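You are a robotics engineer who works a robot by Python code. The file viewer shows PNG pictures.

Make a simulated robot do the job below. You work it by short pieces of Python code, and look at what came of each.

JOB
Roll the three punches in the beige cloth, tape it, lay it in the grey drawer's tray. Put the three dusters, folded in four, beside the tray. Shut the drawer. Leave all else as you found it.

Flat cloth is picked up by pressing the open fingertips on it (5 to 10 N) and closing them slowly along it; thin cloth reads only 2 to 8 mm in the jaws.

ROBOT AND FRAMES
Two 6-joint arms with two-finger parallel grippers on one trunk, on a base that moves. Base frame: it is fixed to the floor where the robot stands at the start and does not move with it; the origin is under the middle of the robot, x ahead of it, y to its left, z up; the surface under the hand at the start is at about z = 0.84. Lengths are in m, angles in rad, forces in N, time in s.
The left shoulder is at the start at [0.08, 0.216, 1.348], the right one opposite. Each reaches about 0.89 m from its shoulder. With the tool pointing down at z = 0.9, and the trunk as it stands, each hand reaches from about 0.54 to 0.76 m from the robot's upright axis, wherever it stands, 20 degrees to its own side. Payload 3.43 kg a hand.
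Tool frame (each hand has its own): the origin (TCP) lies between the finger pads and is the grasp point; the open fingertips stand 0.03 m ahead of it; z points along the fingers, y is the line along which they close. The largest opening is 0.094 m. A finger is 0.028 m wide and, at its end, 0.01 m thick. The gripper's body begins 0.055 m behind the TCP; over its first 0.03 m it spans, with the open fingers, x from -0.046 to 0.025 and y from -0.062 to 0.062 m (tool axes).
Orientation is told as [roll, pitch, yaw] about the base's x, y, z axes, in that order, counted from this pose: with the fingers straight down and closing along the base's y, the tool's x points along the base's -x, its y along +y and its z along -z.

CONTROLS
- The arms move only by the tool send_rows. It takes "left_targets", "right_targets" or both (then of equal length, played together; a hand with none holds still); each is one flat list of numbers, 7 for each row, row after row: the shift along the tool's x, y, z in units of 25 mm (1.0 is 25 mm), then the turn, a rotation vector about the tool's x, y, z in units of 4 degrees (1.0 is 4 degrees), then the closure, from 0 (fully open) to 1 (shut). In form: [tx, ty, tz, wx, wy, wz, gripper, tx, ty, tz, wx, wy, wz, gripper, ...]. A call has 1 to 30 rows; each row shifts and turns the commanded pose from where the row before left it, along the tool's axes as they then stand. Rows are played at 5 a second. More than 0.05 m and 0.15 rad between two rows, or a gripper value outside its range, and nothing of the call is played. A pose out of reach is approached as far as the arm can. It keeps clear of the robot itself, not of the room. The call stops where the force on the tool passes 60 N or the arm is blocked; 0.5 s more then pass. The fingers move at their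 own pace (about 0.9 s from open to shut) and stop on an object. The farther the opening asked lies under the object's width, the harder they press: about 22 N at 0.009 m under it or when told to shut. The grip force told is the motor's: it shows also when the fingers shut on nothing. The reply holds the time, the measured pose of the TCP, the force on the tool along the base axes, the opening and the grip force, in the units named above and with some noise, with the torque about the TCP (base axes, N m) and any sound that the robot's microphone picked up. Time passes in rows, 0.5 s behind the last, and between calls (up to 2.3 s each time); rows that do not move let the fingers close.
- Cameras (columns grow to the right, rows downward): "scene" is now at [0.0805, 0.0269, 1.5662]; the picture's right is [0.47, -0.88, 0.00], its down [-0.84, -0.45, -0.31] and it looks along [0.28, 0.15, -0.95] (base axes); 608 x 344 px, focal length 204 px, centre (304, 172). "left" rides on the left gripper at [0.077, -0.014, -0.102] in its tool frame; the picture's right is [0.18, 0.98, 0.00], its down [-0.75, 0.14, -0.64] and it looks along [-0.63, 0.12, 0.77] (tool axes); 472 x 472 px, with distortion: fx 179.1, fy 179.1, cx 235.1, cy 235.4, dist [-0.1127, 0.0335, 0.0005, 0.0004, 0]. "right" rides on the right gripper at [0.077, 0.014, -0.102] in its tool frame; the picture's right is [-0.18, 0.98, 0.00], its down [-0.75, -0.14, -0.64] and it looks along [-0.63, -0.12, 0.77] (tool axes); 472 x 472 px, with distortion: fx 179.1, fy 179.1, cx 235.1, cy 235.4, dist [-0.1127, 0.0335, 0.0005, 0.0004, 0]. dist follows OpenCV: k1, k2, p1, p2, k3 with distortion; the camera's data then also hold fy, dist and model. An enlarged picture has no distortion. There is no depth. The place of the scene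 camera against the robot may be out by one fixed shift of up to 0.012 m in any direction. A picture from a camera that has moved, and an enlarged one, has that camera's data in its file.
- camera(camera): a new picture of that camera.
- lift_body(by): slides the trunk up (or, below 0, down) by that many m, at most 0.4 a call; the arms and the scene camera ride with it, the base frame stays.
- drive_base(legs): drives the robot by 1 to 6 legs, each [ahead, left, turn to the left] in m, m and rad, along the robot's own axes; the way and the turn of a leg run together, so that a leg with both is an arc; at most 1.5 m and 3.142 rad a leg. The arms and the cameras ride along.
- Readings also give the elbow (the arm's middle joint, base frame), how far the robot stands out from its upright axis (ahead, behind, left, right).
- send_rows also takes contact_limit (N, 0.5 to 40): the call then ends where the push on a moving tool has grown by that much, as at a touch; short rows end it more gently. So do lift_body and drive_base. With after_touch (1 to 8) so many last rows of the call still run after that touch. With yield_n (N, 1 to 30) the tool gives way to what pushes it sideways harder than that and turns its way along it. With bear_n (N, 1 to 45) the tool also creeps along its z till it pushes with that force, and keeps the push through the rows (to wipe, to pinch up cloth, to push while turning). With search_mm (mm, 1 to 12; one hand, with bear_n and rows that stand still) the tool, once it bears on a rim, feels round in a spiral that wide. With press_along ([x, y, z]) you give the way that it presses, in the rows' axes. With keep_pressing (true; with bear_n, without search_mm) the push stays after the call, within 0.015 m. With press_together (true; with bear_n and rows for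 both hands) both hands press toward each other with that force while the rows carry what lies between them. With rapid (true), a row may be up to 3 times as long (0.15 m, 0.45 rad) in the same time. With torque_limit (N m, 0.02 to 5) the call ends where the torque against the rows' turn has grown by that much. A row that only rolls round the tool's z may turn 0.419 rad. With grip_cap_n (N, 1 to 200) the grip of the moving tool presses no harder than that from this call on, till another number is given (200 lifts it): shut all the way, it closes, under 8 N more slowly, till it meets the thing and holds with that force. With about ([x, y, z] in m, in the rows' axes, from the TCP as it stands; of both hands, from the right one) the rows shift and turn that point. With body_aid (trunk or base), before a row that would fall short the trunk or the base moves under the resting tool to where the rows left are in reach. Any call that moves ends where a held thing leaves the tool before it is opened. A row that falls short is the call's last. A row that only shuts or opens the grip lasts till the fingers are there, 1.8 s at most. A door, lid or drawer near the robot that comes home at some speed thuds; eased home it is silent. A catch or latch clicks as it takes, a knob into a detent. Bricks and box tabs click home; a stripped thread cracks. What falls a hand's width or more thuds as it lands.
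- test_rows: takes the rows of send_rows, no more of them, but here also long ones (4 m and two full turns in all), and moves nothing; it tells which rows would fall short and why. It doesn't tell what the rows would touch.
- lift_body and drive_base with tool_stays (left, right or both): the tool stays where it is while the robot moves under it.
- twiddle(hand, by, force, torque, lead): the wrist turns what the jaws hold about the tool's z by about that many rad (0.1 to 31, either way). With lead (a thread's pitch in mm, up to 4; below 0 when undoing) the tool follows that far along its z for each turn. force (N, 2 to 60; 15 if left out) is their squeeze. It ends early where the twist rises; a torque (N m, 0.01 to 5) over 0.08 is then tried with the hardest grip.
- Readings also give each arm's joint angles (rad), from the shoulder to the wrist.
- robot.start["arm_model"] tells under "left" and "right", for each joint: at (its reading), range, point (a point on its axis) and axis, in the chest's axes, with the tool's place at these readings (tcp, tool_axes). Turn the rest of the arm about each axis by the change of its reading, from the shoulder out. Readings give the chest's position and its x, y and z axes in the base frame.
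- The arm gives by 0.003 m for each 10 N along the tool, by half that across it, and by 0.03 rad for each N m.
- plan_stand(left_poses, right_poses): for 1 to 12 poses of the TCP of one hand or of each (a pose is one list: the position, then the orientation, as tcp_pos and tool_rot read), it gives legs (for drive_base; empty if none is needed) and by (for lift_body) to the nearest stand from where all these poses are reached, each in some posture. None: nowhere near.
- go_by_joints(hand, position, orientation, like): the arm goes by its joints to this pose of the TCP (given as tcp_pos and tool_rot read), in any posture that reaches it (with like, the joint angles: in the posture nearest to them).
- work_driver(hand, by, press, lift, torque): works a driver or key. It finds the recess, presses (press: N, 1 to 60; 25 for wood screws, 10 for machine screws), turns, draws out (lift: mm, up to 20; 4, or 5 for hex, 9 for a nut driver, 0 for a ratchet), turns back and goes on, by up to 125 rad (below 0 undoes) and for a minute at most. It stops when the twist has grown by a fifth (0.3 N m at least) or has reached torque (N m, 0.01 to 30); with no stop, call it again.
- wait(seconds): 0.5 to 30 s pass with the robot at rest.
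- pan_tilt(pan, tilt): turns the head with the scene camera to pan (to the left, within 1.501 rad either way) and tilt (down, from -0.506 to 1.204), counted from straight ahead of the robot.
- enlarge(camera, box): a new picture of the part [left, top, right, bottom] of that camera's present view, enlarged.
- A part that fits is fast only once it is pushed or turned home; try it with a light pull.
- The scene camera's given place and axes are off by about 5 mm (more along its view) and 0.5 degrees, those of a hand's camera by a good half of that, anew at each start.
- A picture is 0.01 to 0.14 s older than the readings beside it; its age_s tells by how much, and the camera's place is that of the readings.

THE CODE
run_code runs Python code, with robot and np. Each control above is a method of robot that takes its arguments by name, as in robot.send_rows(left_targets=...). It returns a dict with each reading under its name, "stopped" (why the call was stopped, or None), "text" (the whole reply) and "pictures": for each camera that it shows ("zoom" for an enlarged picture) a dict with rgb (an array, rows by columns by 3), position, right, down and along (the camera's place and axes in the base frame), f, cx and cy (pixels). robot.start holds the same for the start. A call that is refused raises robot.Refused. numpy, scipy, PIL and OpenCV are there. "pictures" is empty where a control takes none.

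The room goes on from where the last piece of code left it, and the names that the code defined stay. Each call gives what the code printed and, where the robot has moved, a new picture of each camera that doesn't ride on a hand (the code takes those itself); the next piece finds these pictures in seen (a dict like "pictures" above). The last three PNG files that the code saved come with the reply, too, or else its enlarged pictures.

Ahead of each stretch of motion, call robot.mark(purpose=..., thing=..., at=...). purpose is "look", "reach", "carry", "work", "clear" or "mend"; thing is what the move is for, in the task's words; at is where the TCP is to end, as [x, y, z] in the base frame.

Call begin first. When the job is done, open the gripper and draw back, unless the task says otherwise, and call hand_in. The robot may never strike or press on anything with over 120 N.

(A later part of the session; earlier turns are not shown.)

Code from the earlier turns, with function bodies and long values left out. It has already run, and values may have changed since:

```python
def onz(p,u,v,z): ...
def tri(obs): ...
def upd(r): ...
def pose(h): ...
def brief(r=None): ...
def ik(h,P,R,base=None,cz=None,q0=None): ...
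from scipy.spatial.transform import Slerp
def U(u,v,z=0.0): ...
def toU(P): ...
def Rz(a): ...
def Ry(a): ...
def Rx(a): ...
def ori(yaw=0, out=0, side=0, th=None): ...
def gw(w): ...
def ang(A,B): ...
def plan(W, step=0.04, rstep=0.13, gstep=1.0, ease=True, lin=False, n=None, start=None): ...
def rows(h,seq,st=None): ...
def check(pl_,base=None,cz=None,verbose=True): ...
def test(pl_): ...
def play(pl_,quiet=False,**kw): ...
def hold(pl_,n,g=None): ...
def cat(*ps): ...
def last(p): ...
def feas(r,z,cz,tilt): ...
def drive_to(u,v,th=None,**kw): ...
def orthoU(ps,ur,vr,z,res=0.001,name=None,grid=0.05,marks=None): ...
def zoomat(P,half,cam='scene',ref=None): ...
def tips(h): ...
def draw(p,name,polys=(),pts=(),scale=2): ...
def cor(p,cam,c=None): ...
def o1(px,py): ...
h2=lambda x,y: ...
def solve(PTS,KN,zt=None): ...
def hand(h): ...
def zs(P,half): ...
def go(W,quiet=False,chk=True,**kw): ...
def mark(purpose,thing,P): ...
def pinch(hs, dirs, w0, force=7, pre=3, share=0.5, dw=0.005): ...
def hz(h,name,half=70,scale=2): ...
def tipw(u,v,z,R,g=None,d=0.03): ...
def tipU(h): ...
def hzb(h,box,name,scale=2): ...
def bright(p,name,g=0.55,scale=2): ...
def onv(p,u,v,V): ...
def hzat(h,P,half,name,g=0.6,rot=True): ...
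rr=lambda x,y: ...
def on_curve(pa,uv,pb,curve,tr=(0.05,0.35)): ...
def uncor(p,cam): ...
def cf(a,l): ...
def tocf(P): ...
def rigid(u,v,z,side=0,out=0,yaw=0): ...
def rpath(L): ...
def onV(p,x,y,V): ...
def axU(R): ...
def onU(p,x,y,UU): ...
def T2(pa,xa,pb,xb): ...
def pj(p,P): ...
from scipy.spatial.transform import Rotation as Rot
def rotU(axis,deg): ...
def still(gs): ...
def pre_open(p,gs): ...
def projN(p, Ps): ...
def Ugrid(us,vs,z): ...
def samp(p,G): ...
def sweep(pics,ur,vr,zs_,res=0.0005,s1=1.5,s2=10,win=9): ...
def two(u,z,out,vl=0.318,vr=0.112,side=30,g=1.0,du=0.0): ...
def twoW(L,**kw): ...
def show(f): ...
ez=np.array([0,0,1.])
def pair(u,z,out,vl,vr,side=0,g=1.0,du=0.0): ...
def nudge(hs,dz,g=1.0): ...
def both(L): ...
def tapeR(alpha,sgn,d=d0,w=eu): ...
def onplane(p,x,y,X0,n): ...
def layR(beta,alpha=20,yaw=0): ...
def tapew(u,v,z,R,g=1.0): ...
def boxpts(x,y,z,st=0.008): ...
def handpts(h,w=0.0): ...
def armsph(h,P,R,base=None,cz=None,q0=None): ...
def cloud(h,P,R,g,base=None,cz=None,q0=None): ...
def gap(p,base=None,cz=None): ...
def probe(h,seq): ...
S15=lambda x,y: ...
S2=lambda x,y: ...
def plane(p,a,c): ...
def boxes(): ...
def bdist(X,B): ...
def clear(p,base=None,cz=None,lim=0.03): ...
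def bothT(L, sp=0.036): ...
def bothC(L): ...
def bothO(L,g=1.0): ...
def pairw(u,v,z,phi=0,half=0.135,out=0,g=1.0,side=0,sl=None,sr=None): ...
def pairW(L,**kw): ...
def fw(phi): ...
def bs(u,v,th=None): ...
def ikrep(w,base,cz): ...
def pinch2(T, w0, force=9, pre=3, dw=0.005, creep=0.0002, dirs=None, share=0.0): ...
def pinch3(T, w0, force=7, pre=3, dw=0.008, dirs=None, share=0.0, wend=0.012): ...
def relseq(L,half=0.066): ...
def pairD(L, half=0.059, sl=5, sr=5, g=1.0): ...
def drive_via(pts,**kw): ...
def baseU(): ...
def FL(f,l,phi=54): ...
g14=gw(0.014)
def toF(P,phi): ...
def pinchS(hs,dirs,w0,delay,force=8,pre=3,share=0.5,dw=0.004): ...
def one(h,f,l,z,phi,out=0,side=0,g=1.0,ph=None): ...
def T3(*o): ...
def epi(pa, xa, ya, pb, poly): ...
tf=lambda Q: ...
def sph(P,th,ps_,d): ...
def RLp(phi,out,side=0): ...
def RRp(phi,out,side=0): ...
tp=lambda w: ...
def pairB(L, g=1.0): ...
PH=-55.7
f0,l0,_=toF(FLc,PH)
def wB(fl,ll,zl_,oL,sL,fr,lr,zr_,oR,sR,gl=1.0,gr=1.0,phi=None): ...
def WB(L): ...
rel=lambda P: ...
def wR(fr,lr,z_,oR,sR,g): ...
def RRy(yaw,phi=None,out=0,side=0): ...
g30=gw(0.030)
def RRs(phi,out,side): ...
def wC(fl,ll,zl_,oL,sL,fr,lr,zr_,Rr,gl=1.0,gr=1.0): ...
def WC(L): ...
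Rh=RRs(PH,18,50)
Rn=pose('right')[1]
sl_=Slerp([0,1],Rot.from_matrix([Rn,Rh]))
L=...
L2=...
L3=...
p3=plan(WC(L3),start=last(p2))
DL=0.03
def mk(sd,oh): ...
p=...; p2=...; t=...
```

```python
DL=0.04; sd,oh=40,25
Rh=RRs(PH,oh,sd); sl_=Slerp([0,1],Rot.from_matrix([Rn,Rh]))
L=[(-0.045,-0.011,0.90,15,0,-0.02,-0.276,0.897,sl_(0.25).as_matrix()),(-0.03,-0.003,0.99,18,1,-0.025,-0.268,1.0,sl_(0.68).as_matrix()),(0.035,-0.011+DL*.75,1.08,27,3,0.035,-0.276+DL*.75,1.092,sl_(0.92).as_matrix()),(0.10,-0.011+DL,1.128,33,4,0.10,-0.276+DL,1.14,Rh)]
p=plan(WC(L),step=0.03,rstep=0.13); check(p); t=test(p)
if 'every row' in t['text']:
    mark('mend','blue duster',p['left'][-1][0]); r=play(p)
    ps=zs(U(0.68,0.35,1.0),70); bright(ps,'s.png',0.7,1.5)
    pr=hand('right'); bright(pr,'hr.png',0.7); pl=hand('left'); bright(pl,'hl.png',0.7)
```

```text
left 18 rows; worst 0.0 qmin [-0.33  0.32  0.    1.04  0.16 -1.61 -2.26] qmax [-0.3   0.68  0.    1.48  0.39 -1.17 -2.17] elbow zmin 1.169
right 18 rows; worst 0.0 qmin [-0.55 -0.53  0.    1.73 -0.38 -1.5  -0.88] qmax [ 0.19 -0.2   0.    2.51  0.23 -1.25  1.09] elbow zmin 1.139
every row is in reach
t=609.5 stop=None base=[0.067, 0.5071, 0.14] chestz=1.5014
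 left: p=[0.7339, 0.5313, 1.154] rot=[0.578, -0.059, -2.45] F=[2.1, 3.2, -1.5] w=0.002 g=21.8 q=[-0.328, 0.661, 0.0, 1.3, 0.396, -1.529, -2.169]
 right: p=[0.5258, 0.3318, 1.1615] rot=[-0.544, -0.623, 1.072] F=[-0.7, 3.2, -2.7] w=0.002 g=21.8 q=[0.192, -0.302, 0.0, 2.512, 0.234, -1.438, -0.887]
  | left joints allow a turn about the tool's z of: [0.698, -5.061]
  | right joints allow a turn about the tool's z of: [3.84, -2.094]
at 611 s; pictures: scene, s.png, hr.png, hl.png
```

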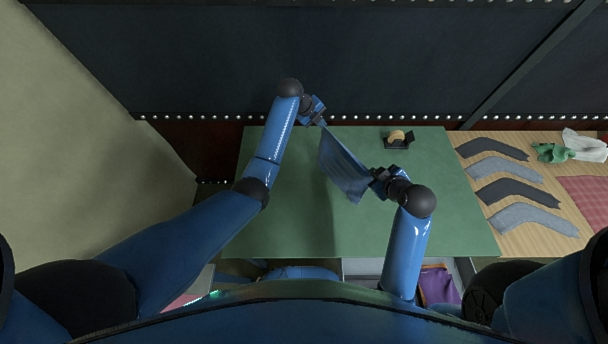

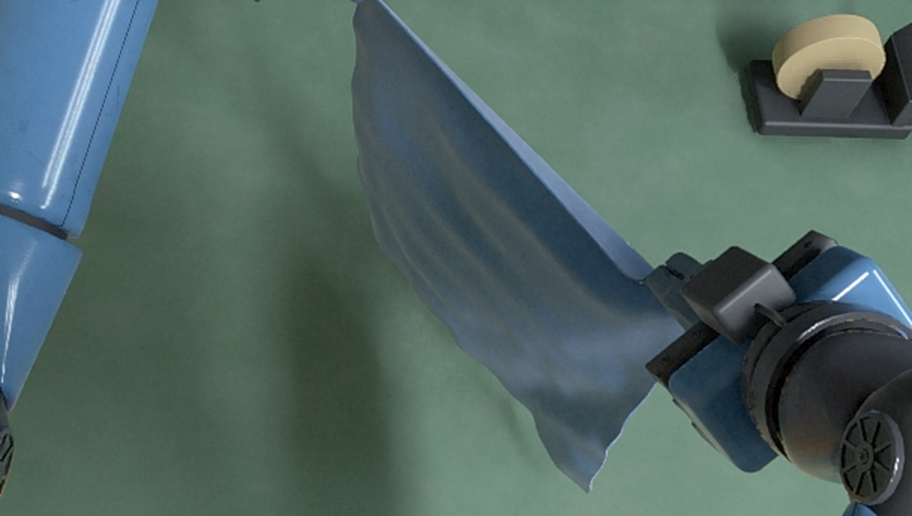

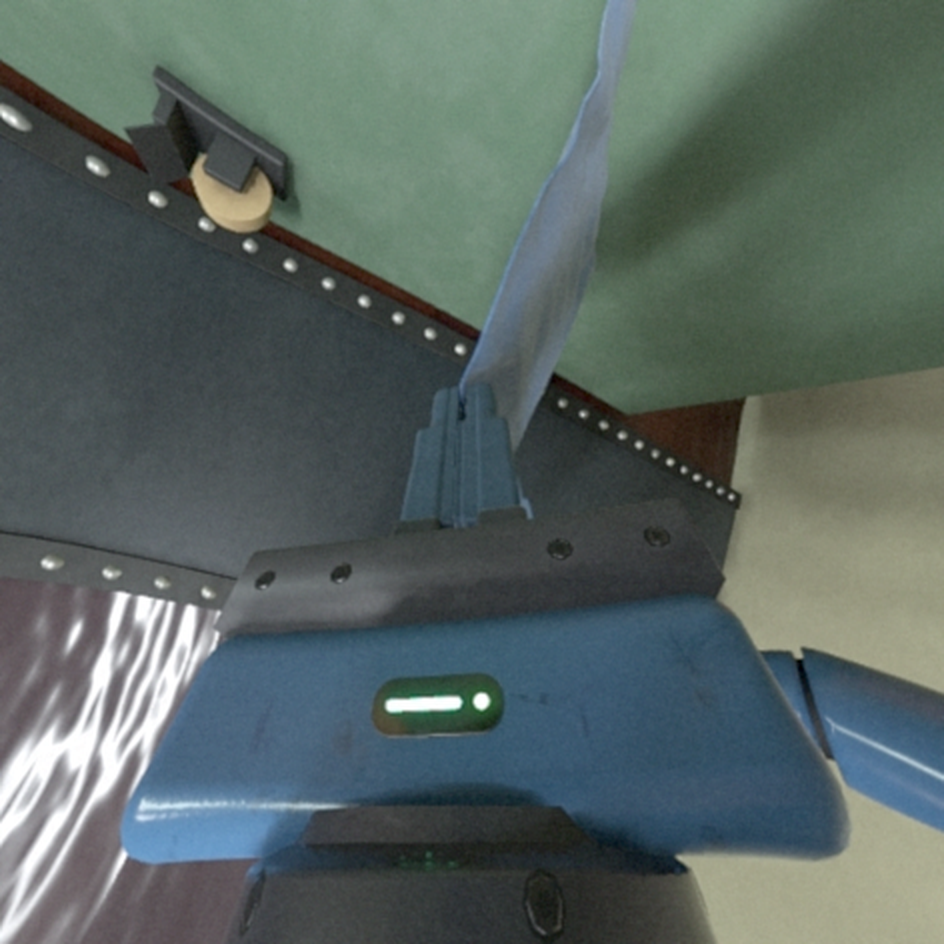

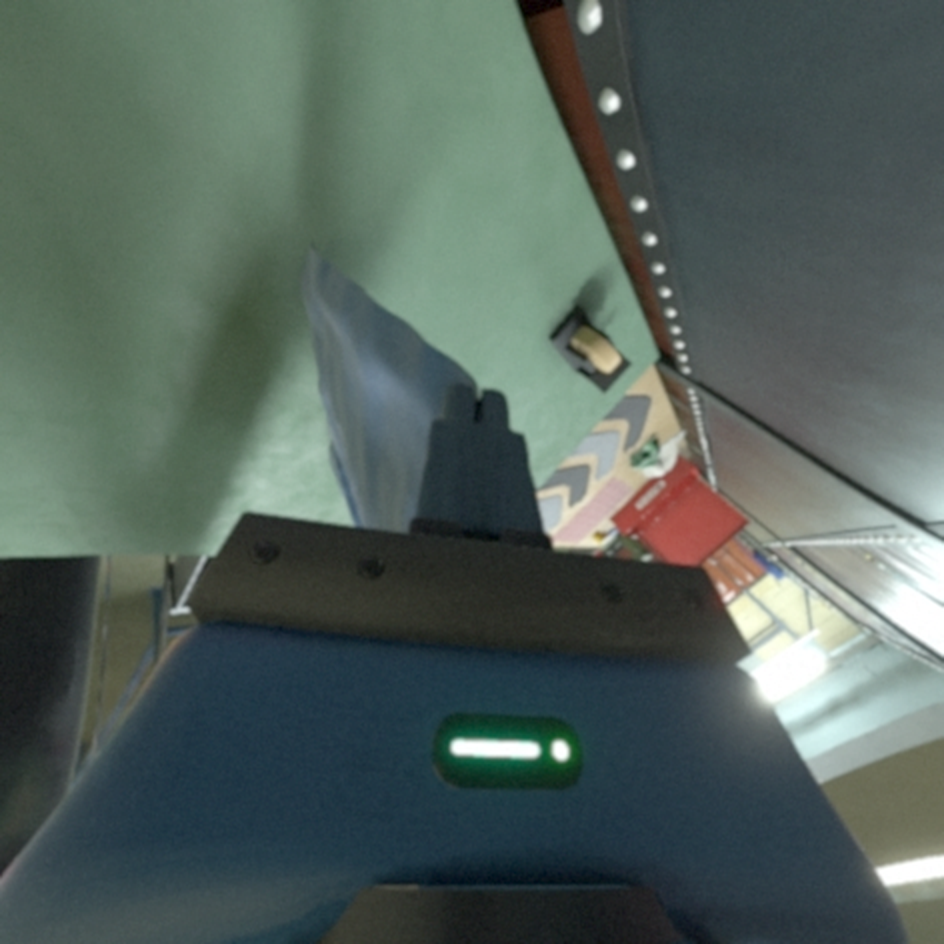

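```python
lL=-0.011+DL; lR=-0.273+DL
L2=[(0.088,lL,1.10,31,3,0.088,lR,1.112,Rh),(0.02,lL,1.068,26,2,0.015,lR,1.08,RRs(PH,20,38)),(-0.075,lL,1.015,20,0,-0.085,lR,1.026,RRs(PH,13,34)),(-0.138,lL,0.962,13,0,-0.148,lR,0.973,RRs(PH,8,30))]
p=plan(WC(L2),step=0.025); check(p); t=test(p)
if 'every row' in t['text']:
    mark('mend','blue duster',p['left'][-1][0]); r=play(p)
    ps=zs(U(0.64,0.44,0.86),80); bright(ps,'s.png',0.7,1.5)
    pr=hand('right'); bright(pr,'hr.png',0.7); pl=hand('left'); bright(pl,'hl.png',0.7)
```

```text
left 13 rows; worst 0.0 qmin [-0.33  0.22  0.    1.26  0.17 -1.65 -2.38] qmax [-0.14  0.66  0.    1.6   0.38 -1.49 -2.18] elbow zmin 1.156
right 13 rows; worst 0.0 qmin [-0.88 -0.52  0.    2.19 -0.27 -1.38 -0.88] qmax [ 0.17 -0.32  0.    2.48  0.22 -1.23  0.27] elbow zmin 1.146
every row is in reach
t=616.2 stop=None base=[0.067, 0.5071, 0.14] chestz=1.5015
 left: p=[0.5794, 0.6978, 0.9899] rot=[0.234, -0.003, -2.405] F=[1.7, 2.1, -0.8] w=0.002 g=22.1 q=[-0.133, 0.204, 0.0, 1.595, 0.175, -1.641, -2.382]
 right: p=[0.3691, 0.5189, 0.9982] rot=[-0.166, -0.518, 0.819] F=[-1.4, -0.2, 1.1] w=0.002 g=21.8 q=[-0.902, -0.463, 0.0, 2.19, -0.284, -1.265, 0.286]
  | left joints allow a turn about the tool's z of: [0.524, -5.236]
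  | right joints allow a turn about the tool's z of: [2.618, -3.142]
at 616 s; pictures: scene, s.png, hr.png, hl.png
```

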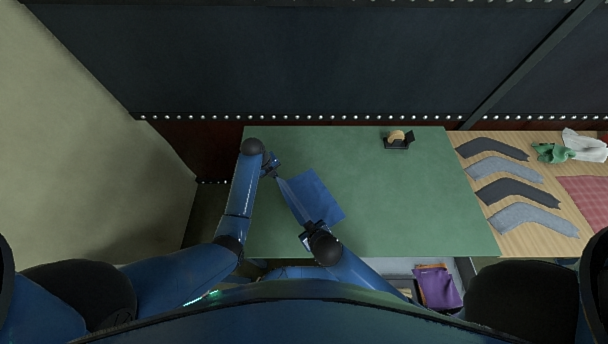

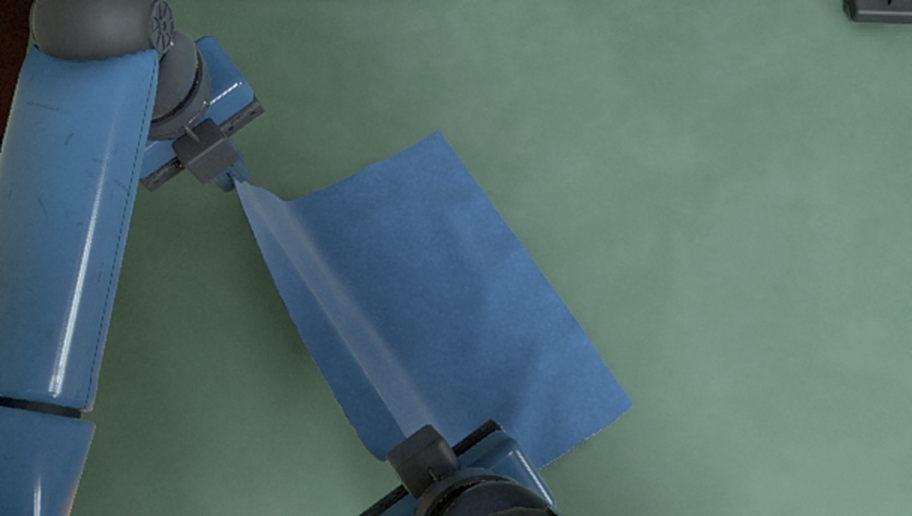

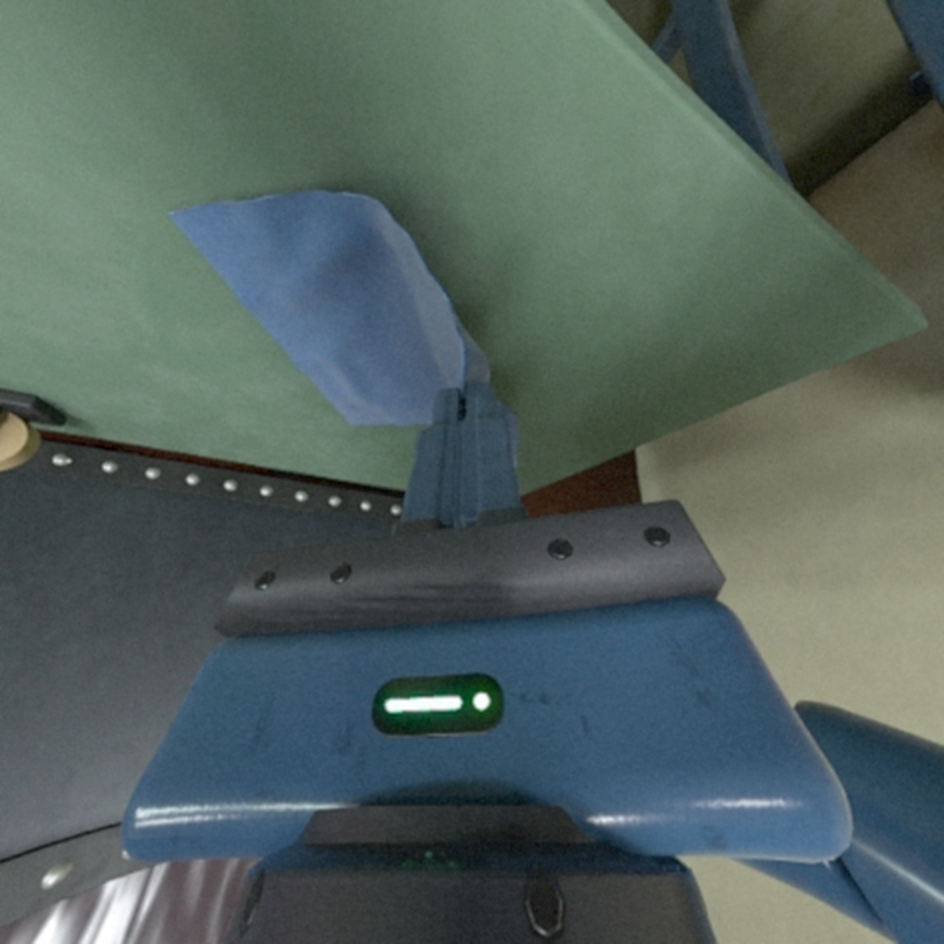

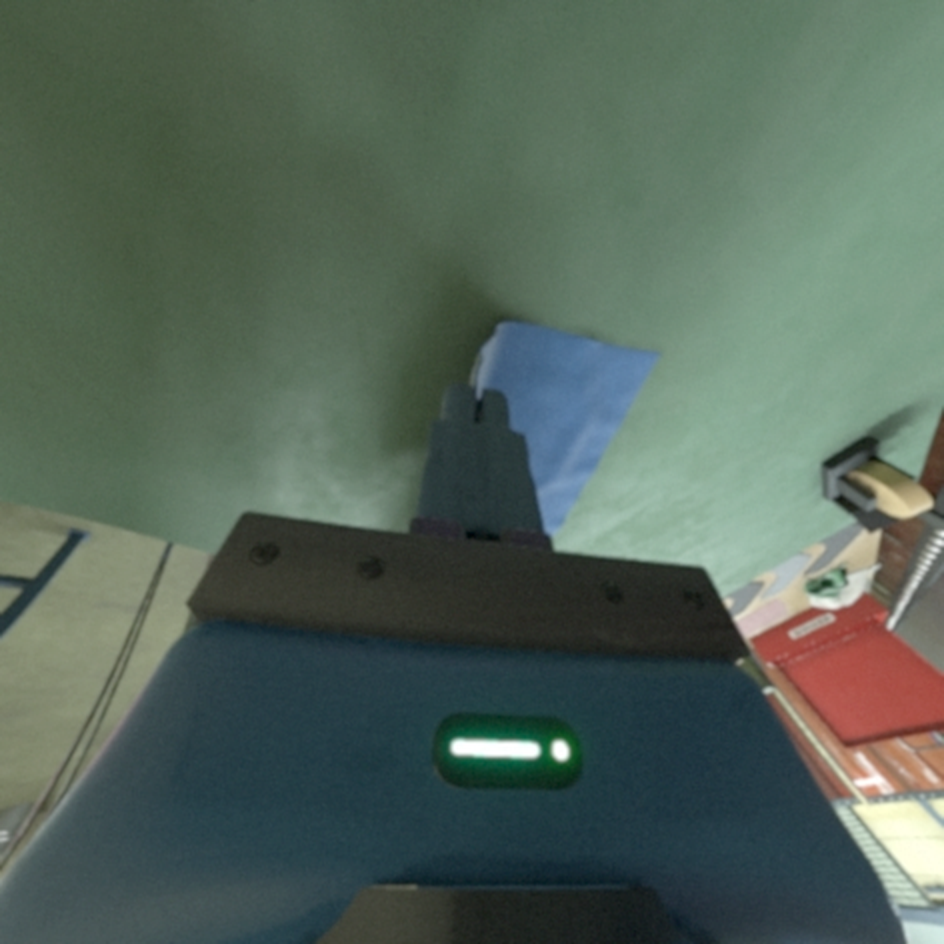

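```python
A1=rel(onz(ps,*S15(437,131),0.841)); A2=rel(onz(pl,*h2(659,352),0.841)); B1=rel(onz(ps,*S15(632,405),0.841)); B2=rel(onz(pr,*h2(169,214),0.841))
print('far-left',A1,A2,'far-right',B1,B2)
print('left edge',rel(onz(ps,*S15(290,201),0.842)),rel(onz(pl,*h2(505,322),0.842)),'right edge',rel(onz(ps,*S15(540,467),0.841)),rel(onz(pr,*h2(320,191),0.842)))
print('tips',rel(U(*tipU('left'))),rel(U(*tipU('right'))))
zr=hzat('right',U(*tipU('right')),60,'hr.png',0.5); zl=hzat('left',U(*tipU('left')),60,'hl.png',0.5)
```

```text
far-left [0.058 0.025 0.841] [0.059 0.027 0.841] far-right [ 0.04  -0.264  0.841] [ 0.039 -0.265  0.841]
left edge [-0.087  0.038  0.842] [-0.086  0.034  0.842] right edge [-0.049 -0.262  0.841] [-0.062 -0.262  0.842]
tips [-0.138  0.028  0.961] [-0.149 -0.233  0.972]
at 616 s; pictures: hr.png, hl.png
```

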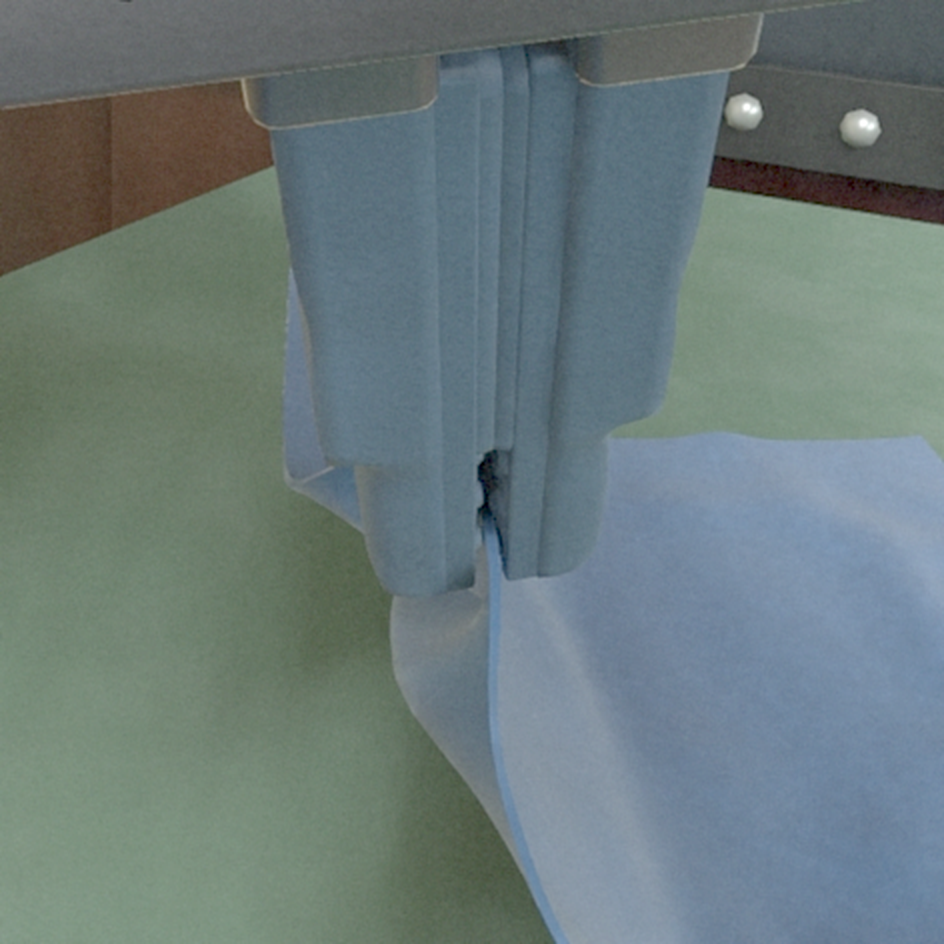

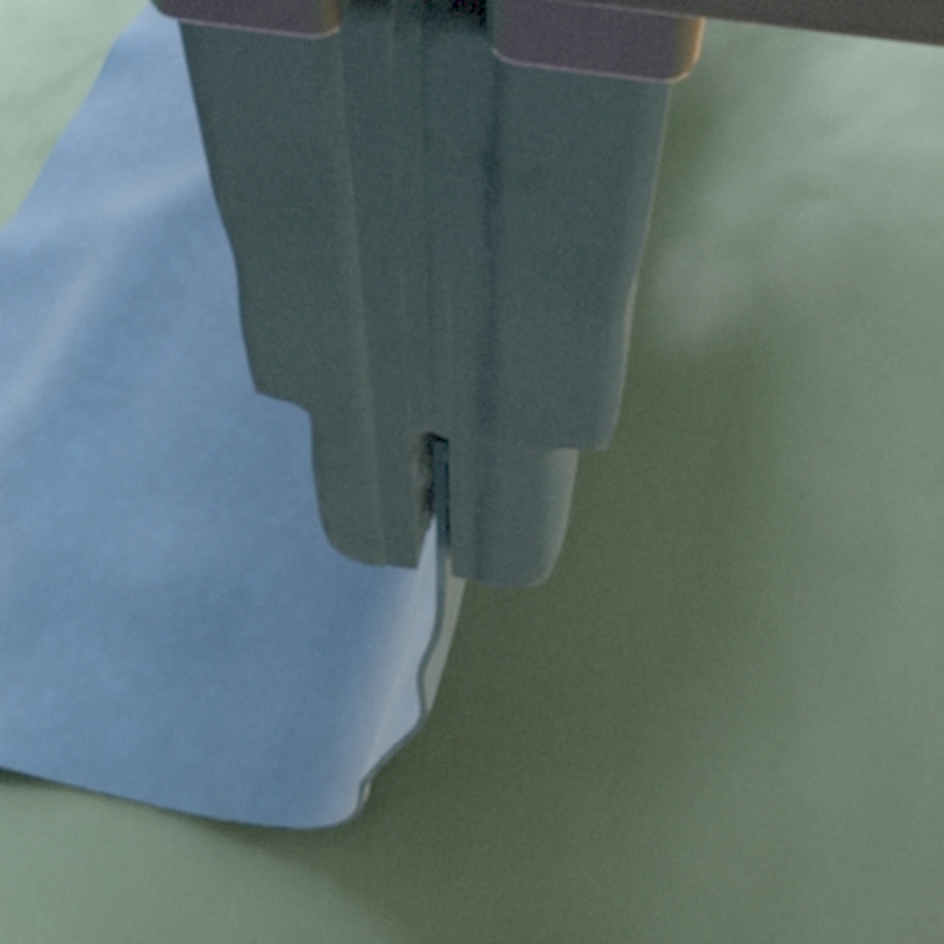

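```python
FLc=U(*FL(f0+0.0585,l0+0.026,PH),0.841); PH=-59.4; f0,l0,_=toF(FLc,PH)
print(toU(FLc),rel(U(*tipU('left'))),rel(U(*tipU('right'))))
L=[(-0.135,-0.011,0.958,14,0,-0.125,-0.273,0.972,RRs(PH,12,29)),(-0.075,-0.011,0.928,16,0,-0.058,-0.273,0.937,RRs(PH,16,26)),(-0.045,-0.011,0.888,18,0,-0.028,-0.273,0.893,RRs(PH,19,23)),(-0.034,-0.011,0.853,19,0,-0.018,-0.273,0.856,RRs(PH,21,20))]
p=plan(WC(L),step=0.022,rstep=0.1); check(p); t=test(p)
Ls=[(-0.017,-0.010,0.852,22,0,-0.004,-0.275,0.856,RRs(PH,23,20),g14,g14),(0.003,-0.010,0.852,25,0,0.012,-0.277,0.856,RRs(PH,25,20),g14,g14),(0.008,-0.010,0.866,25,0,0.016,-0.278,0.870,RRs(PH,25,19),g14,g14)]
p2=plan(WC(Ls),step=0.012,start=last(p)); check(p2); t=test(cat(p,p2))
if 'every row' in t['text']:
    mark('work','blue duster',p['left'][-1][0]); r=play(p)
    ps=zs(U(0.62,0.44,0.86),70); bright(ps,'s.png',0.7,1.5)
    zl=hzat('left',U(*tipU('left')),100,'hl.png',0.5); zr=hzat('right',U(*tipU('right')),100,'hr.png',0.5)
```

```text
[0.78  0.444 0.841] [-0.196 -0.01   0.961] [-0.19  -0.271  0.972]
left 12 rows; worst 0.0 qmin [-0.34  0.24  0.    0.39  0.18 -1.62 -2.43] qmax [-0.16  0.71  0.    1.55  0.28 -0.87 -2.33] elbow zmin 1.158
right 12 rows; worst 0.0 qmin [-0.84 -0.48  0.    1.76 -0.31 -1.26 -0.22] qmax [-0.31 -0.34  0.    2.2  -0.2  -1.01  0.24] elbow zmin 1.148
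every row is in reach
  short left 1 0.0037 [-0.35  0.79  0.    0.22  0.36 -0.73 -2.5 ]
  short left 2 0.0081 [-0.36  0.79  0.    0.22  0.39 -0.7  -2.51]
  short left 3 0.0113 [-0.36  0.79  0.    0.22  0.42 -0.67 -2.53]
  short left 4 0.009 [-0.37  0.8   0.    0.22  0.41 -0.69 -2.52]
  short left 5 0.0062 [-0.37  0.81  0.    0.22  0.41 -0.7  -2.52]
left 6 rows; worst 0.0113 qmin [-0.37  0.78  0.    0.22  0.32 -0.78 -2.53] qmax [-0.34  0.81  0.    0.25  0.42 -0.67 -2.47] elbow zmin 1.269
right 6 rows; worst 0.0 qmin [-0.3  -0.34  0.    1.73 -0.36 -1.01 -0.25] qmax [-0.23 -0.33  0.    1.78 -0.32 -0.95 -0.18] elbow zmin 1.147
left hand would fall short: row 15, 16 (row 15: the arm is stretched; short by 0.012 m and 0.035 rad; the last pose is in reach with the trunk moved by -0.1 m; with body_aid the robot looks for a place from which the rows are in reach)
at 616 s; pictures: scene
```

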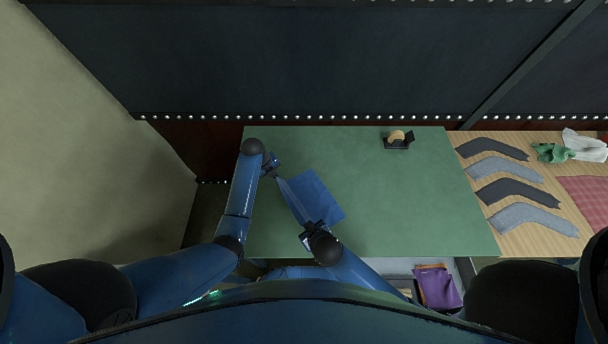

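```python
L=[(-0.135,-0.011,0.958,14,0,-0.125,-0.273,0.972,RRs(PH,12,29)),(-0.072,-0.011,0.928,17,0,-0.055,-0.273,0.937,RRs(PH,17,25)),(-0.035,-0.011,0.893,19,0,-0.019,-0.273,0.896,RRs(PH,21,20))]
p=plan(WC(L),step=0.022,rstep=0.1); t=test(p)
if 'every row' in t['text']:
    mark('work','blue duster',p['left'][-1][0]-ez*0.04); r=play(p,quiet=True)
    r=upd(robot.lift_body(by=float(0.853-tipU('left')[2]))); brief(r); print(rel(U(*tipU('left'))),rel(U(*tipU('right'))))
    ps=zs(U(0.62,0.44,0.86),70); bright(ps,'s.png',0.7,1.5)
    zl=hzat('left',U(*tipU('left')),100,'hl.png',0.5); zr=hzat('right',U(*tipU('right')),100,'hr.png',0.5)
```

```text
every row is in reach
t=619.8 stop=None base=[0.067, 0.5071, 0.14] chestz=1.4613
 left: p=[0.6772, 0.5735, 0.8812] rot=[0.328, -0.002, -2.473] F=[1.0, 0.8, 1.1] w=0.002 g=21.9 q=[-0.339, 0.552, 0.0, 0.831, 0.232, -1.138, -2.342]
 right: p=[0.4743, 0.392, 0.8828] rot=[-0.384, -0.326, 0.794] F=[0.2, 1.3, 1.8] w=0.002 g=21.9 q=[-0.325, -0.368, 0.0, 1.909, -0.288, -1.126, -0.199]
[-0.035 -0.011  0.853] [-0.018 -0.273  0.856]
at 620 s; pictures: scene, s.png, hl.png, hr.png
```

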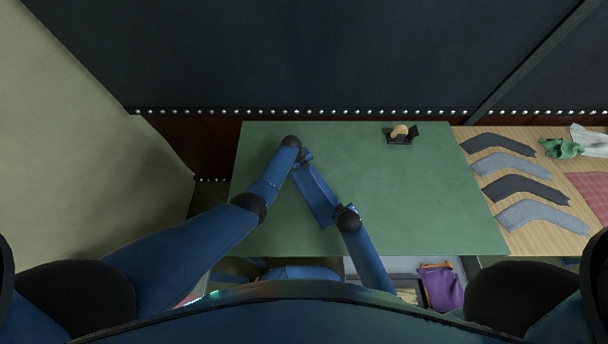

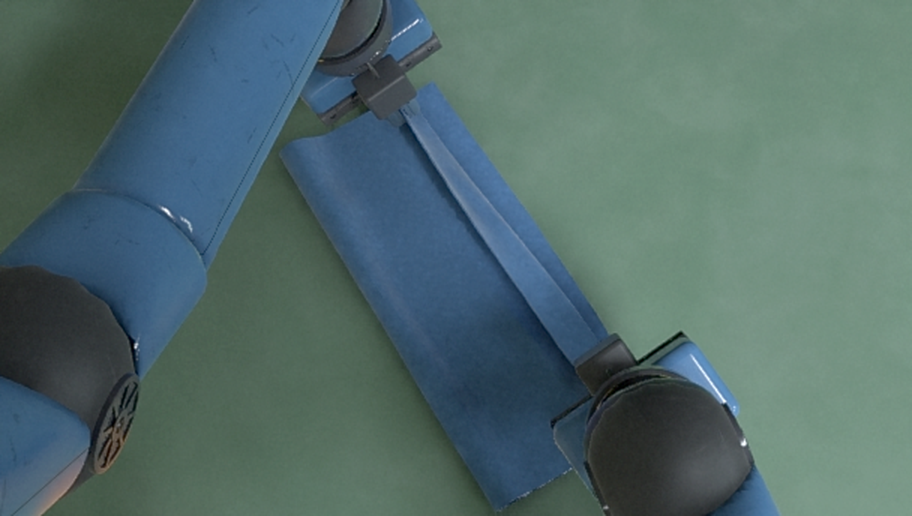

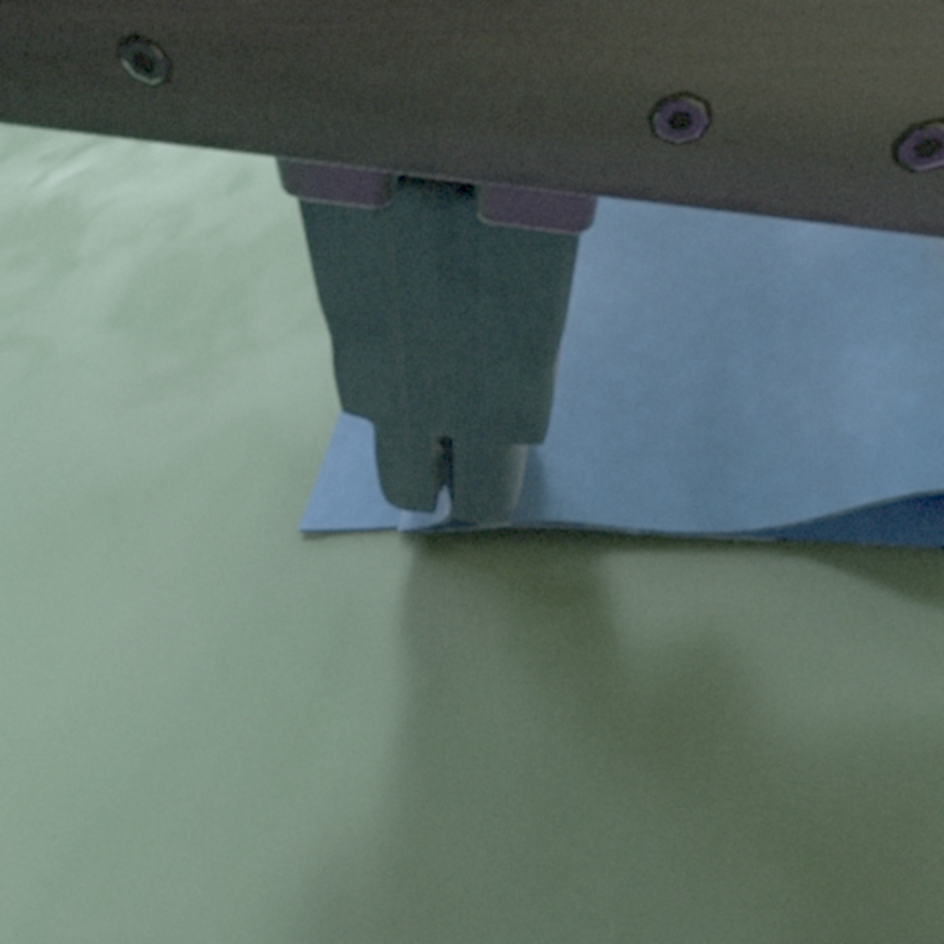

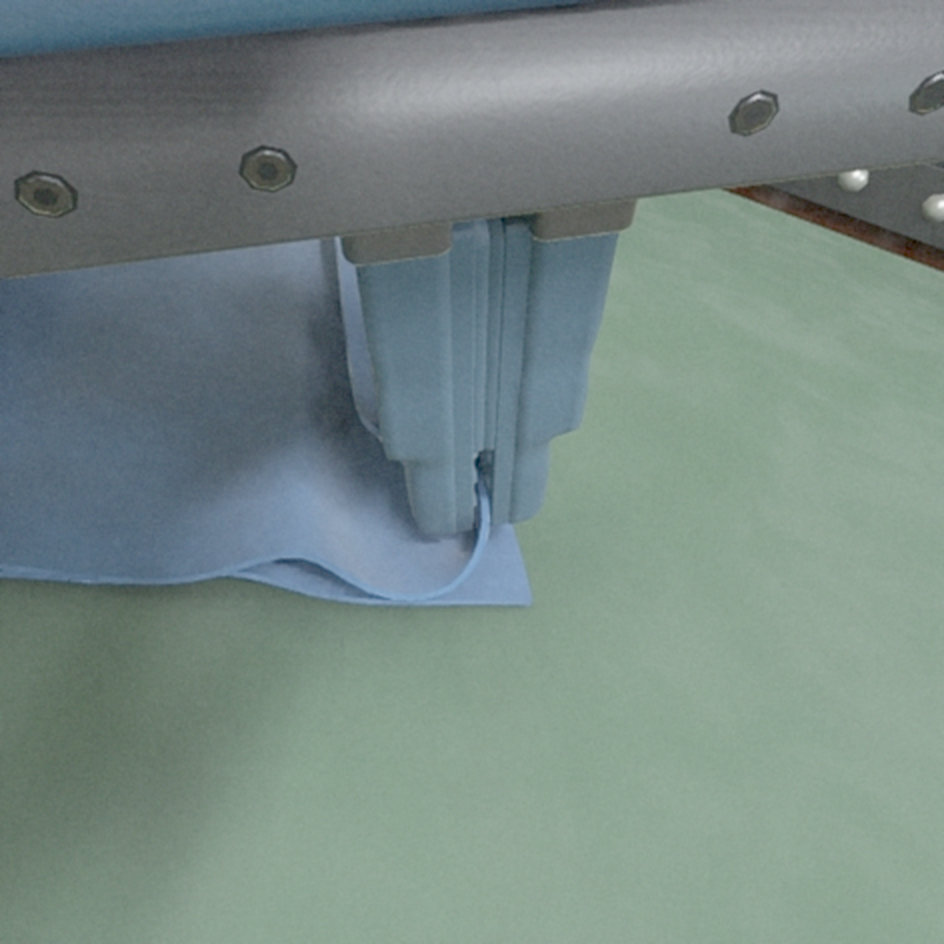

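```python
p0=still({'left':g14,'right':g14})
Ls=[(-0.017,-0.010,0.852,22,0,-0.004,-0.275,0.856,RRs(PH,23,20),g14,g14),(0.003,-0.010,0.852,25,0,0.014,-0.277,0.856,RRs(PH,25,20),g14,g14),(0.008,-0.010,0.866,25,0,0.019,-0.278,0.870,RRs(PH,25,19),g14,g14)]
p1=plan(WC(Ls),step=0.012,start=last(p0))
W={'left':[tipw(0.735,0.455,0.91,RLp(-45,18,0),gw(0.025)),tipw(0.585,0.52,0.935,RLp(-8,9,2),gw(0.04))],
   'right':[tipw(0.545,0.275,0.905,RRs(-45,16,13),gw(0.025)),tipw(0.545,0.245,0.925,RRs(-8,7,3),gw(0.04))]}
p2=plan(W,start=last(p1)); p=cat(p0,p1,p2); check(p); gap(p); t=test(p)
if 'every row' in t['text']:
    mark('clear','blue duster',p['left'][-1][0]); r=play(p)
    ps=zs(U(0.6,0.42,0.85),65); bright(ps,'s.png',0.7,1.5)
    pl=hand('left'); bright(pl,'hl.png',0.6)
    zr=hzat('right',U(0.51,0.35,0.845),90,'hr.png',0.5)
```

```text
left 16 rows; worst 0.0 qmin [-0.49  0.08  0.    0.59 -0.02 -1.73 -2.41] qmax [-0.34  0.67  0.    1.81  0.34 -0.93 -1.24] elbow zmin 1.103
right 16 rows; worst 0.0 qmin [-0.31 -0.36  0.    1.88 -0.33 -1.75 -1.56] qmax [ 0.14 -0.13  0.    2.06  0.05 -1.06 -0.21] elbow zmin 1.097
gap hand-hand 0.182 hand-arm 0.196 arm-arm 0.187 | lowest L 0.845 R 0.845 rows [12 12  0  4  4]
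every row is in reach
t=623.9 stop=None base=[0.0669, 0.5071, 0.14] chestz=1.4623
 left: p=[0.5043, 0.5957, 0.9653] rot=[0.157, -0.033, -1.58] F=[2.6, 1.4, -1.9] w=0.0388 g=0.1 q=[-0.487, 0.068, 0.0, 1.822, -0.023, -1.73, -1.23]
 right: p=[0.5023, 0.3146, 0.9543] rot=[-0.12, -0.051, 1.573] F=[-1.4, 0.6, -1.8] w=0.0388 g=0.0 q=[0.136, -0.145, 0.0, 2.018, 0.052, -1.752, -1.557]
  | left joints allow a turn about the tool's z of: [1.745, -4.189]
  | right joints allow a turn about the tool's z of: [4.538, -1.396]
at 624 s; pictures: scene, s.png, hl.png, hr.png
```

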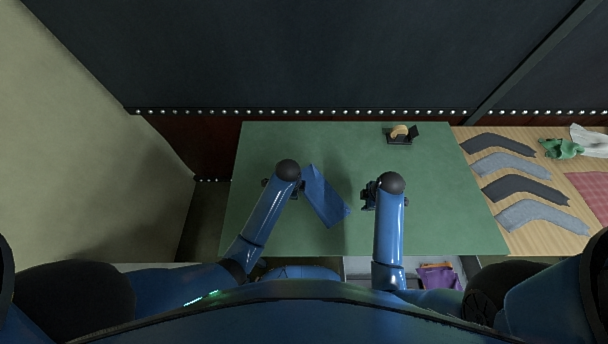

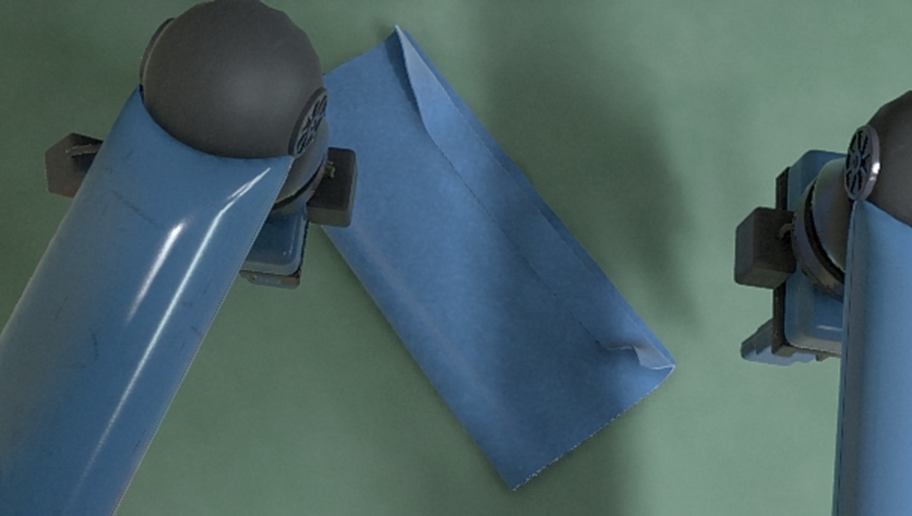

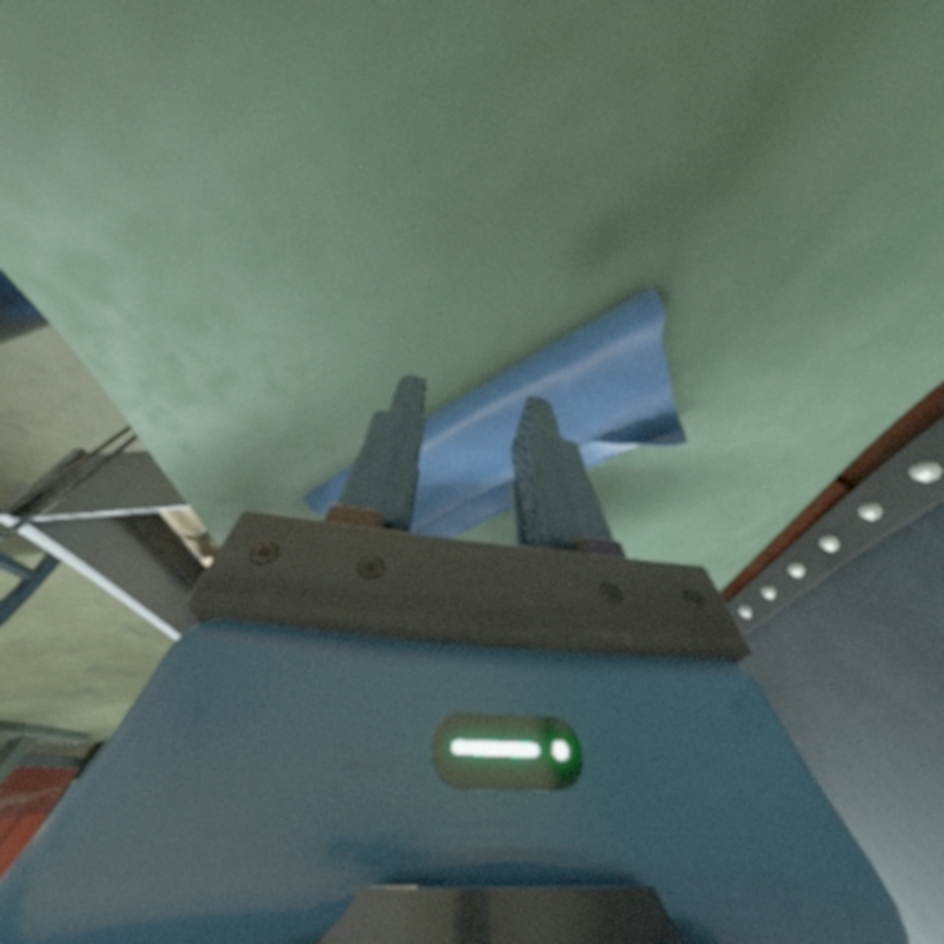

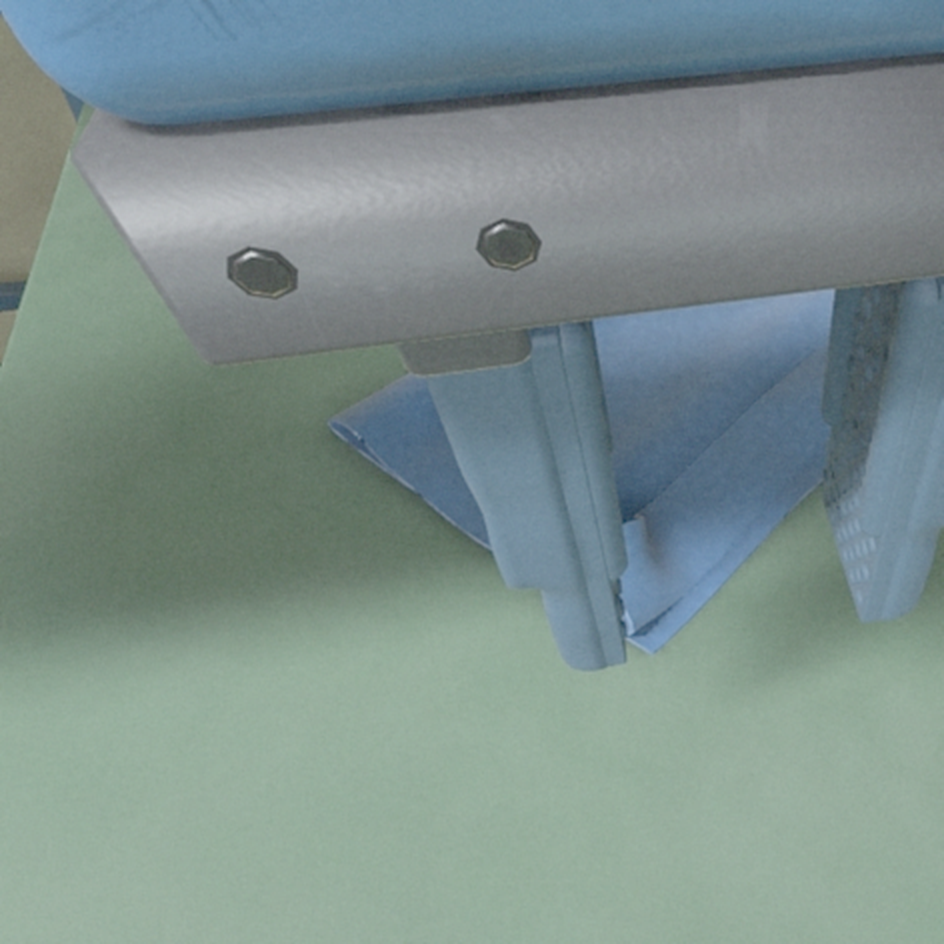

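```python
ps=zs(U(0.53,0.33,0.85),22); bright(ps,'s.png',0.5,1.5)
ps2=zs(U(0.72,0.43,0.85),26); bright(ps2,'s2.png',0.5,1.5)
zr=hzat('right',U(0.545,0.31,0.845),30,'hr.png',0.5)
```

```text
at 624 s; pictures: s.png, s2.png, hr.png
```

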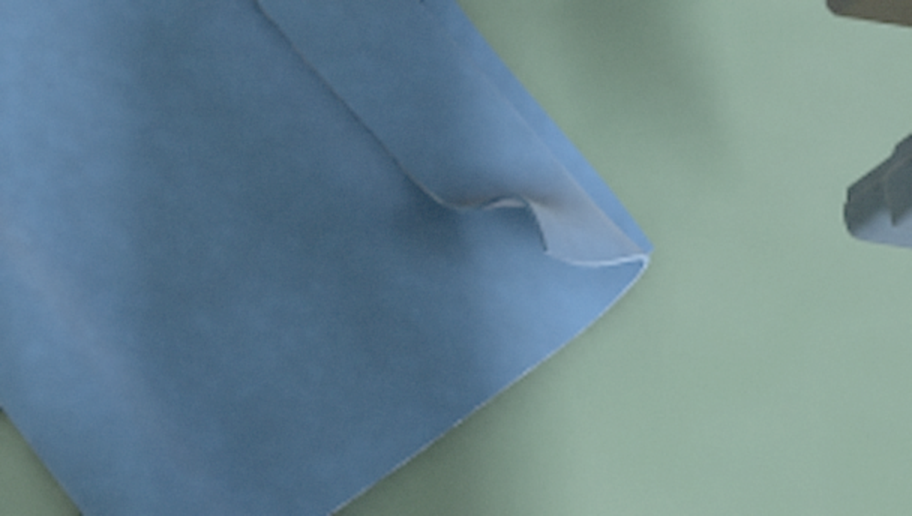

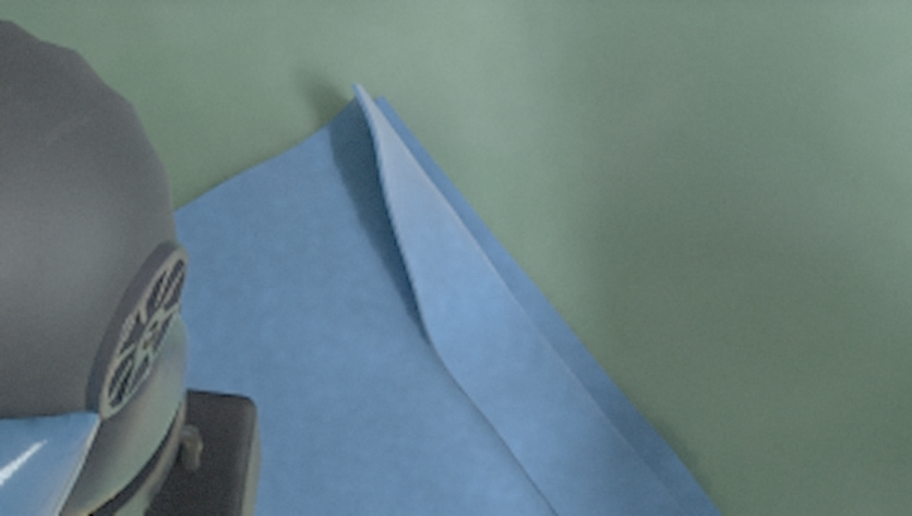

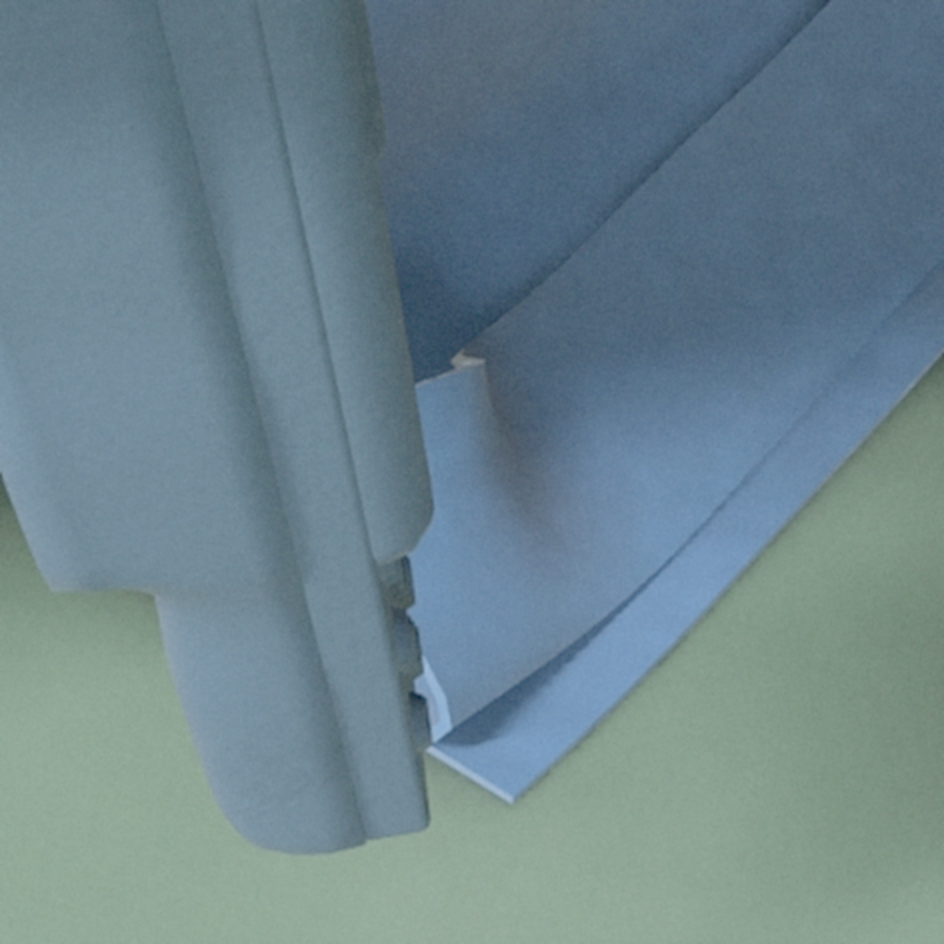

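```python
PH=30.6
ps3=zs(U(0.49,0.37,0.85),30); bright(ps3,'s.png',0.5,1.5)
print('lower corner',toF(onz(ps,*S15(653,247),0.841),PH),toF(onz(zr,*rr(513,800),0.841),PH))
print('end edge',[toF(onz(ps,*S15(x,y),0.843),PH) for x,y in[(600,318),(520,378),(430,444),(333,513)]])
X,e=tri([(ps,*S15(527,204)),(zr,*rr(483,362))]); print('hem buckle',toF(X,PH),e)
print('hem corner',toF(onz(ps,*S15(546,253),0.855),PH),'hem edge',[toF(onz(ps,*S15(x,y),0.846),PH) for x,y in[(445,205),(380,143),(260,5)]])
```

```text
lower corner [ 0.608 -0.036  0.841] [ 0.608 -0.036  0.841]
end edge [array([ 0.601, -0.017,  0.843]), array([0.599, 0.005, 0.843]), array([0.597, 0.029, 0.843]), array([0.596, 0.054, 0.843])]
hem buckle [ 0.626 -0.012  0.862] [0.0013427908327616955, 0.0013427908327618544]
hem corner [ 0.616 -0.011  0.855] hem edge [array([ 0.637, -0.003,  0.846]), array([0.655, 0.001, 0.846]), array([0.693, 0.005, 0.846])]
at 624 s; pictures: s.png
```

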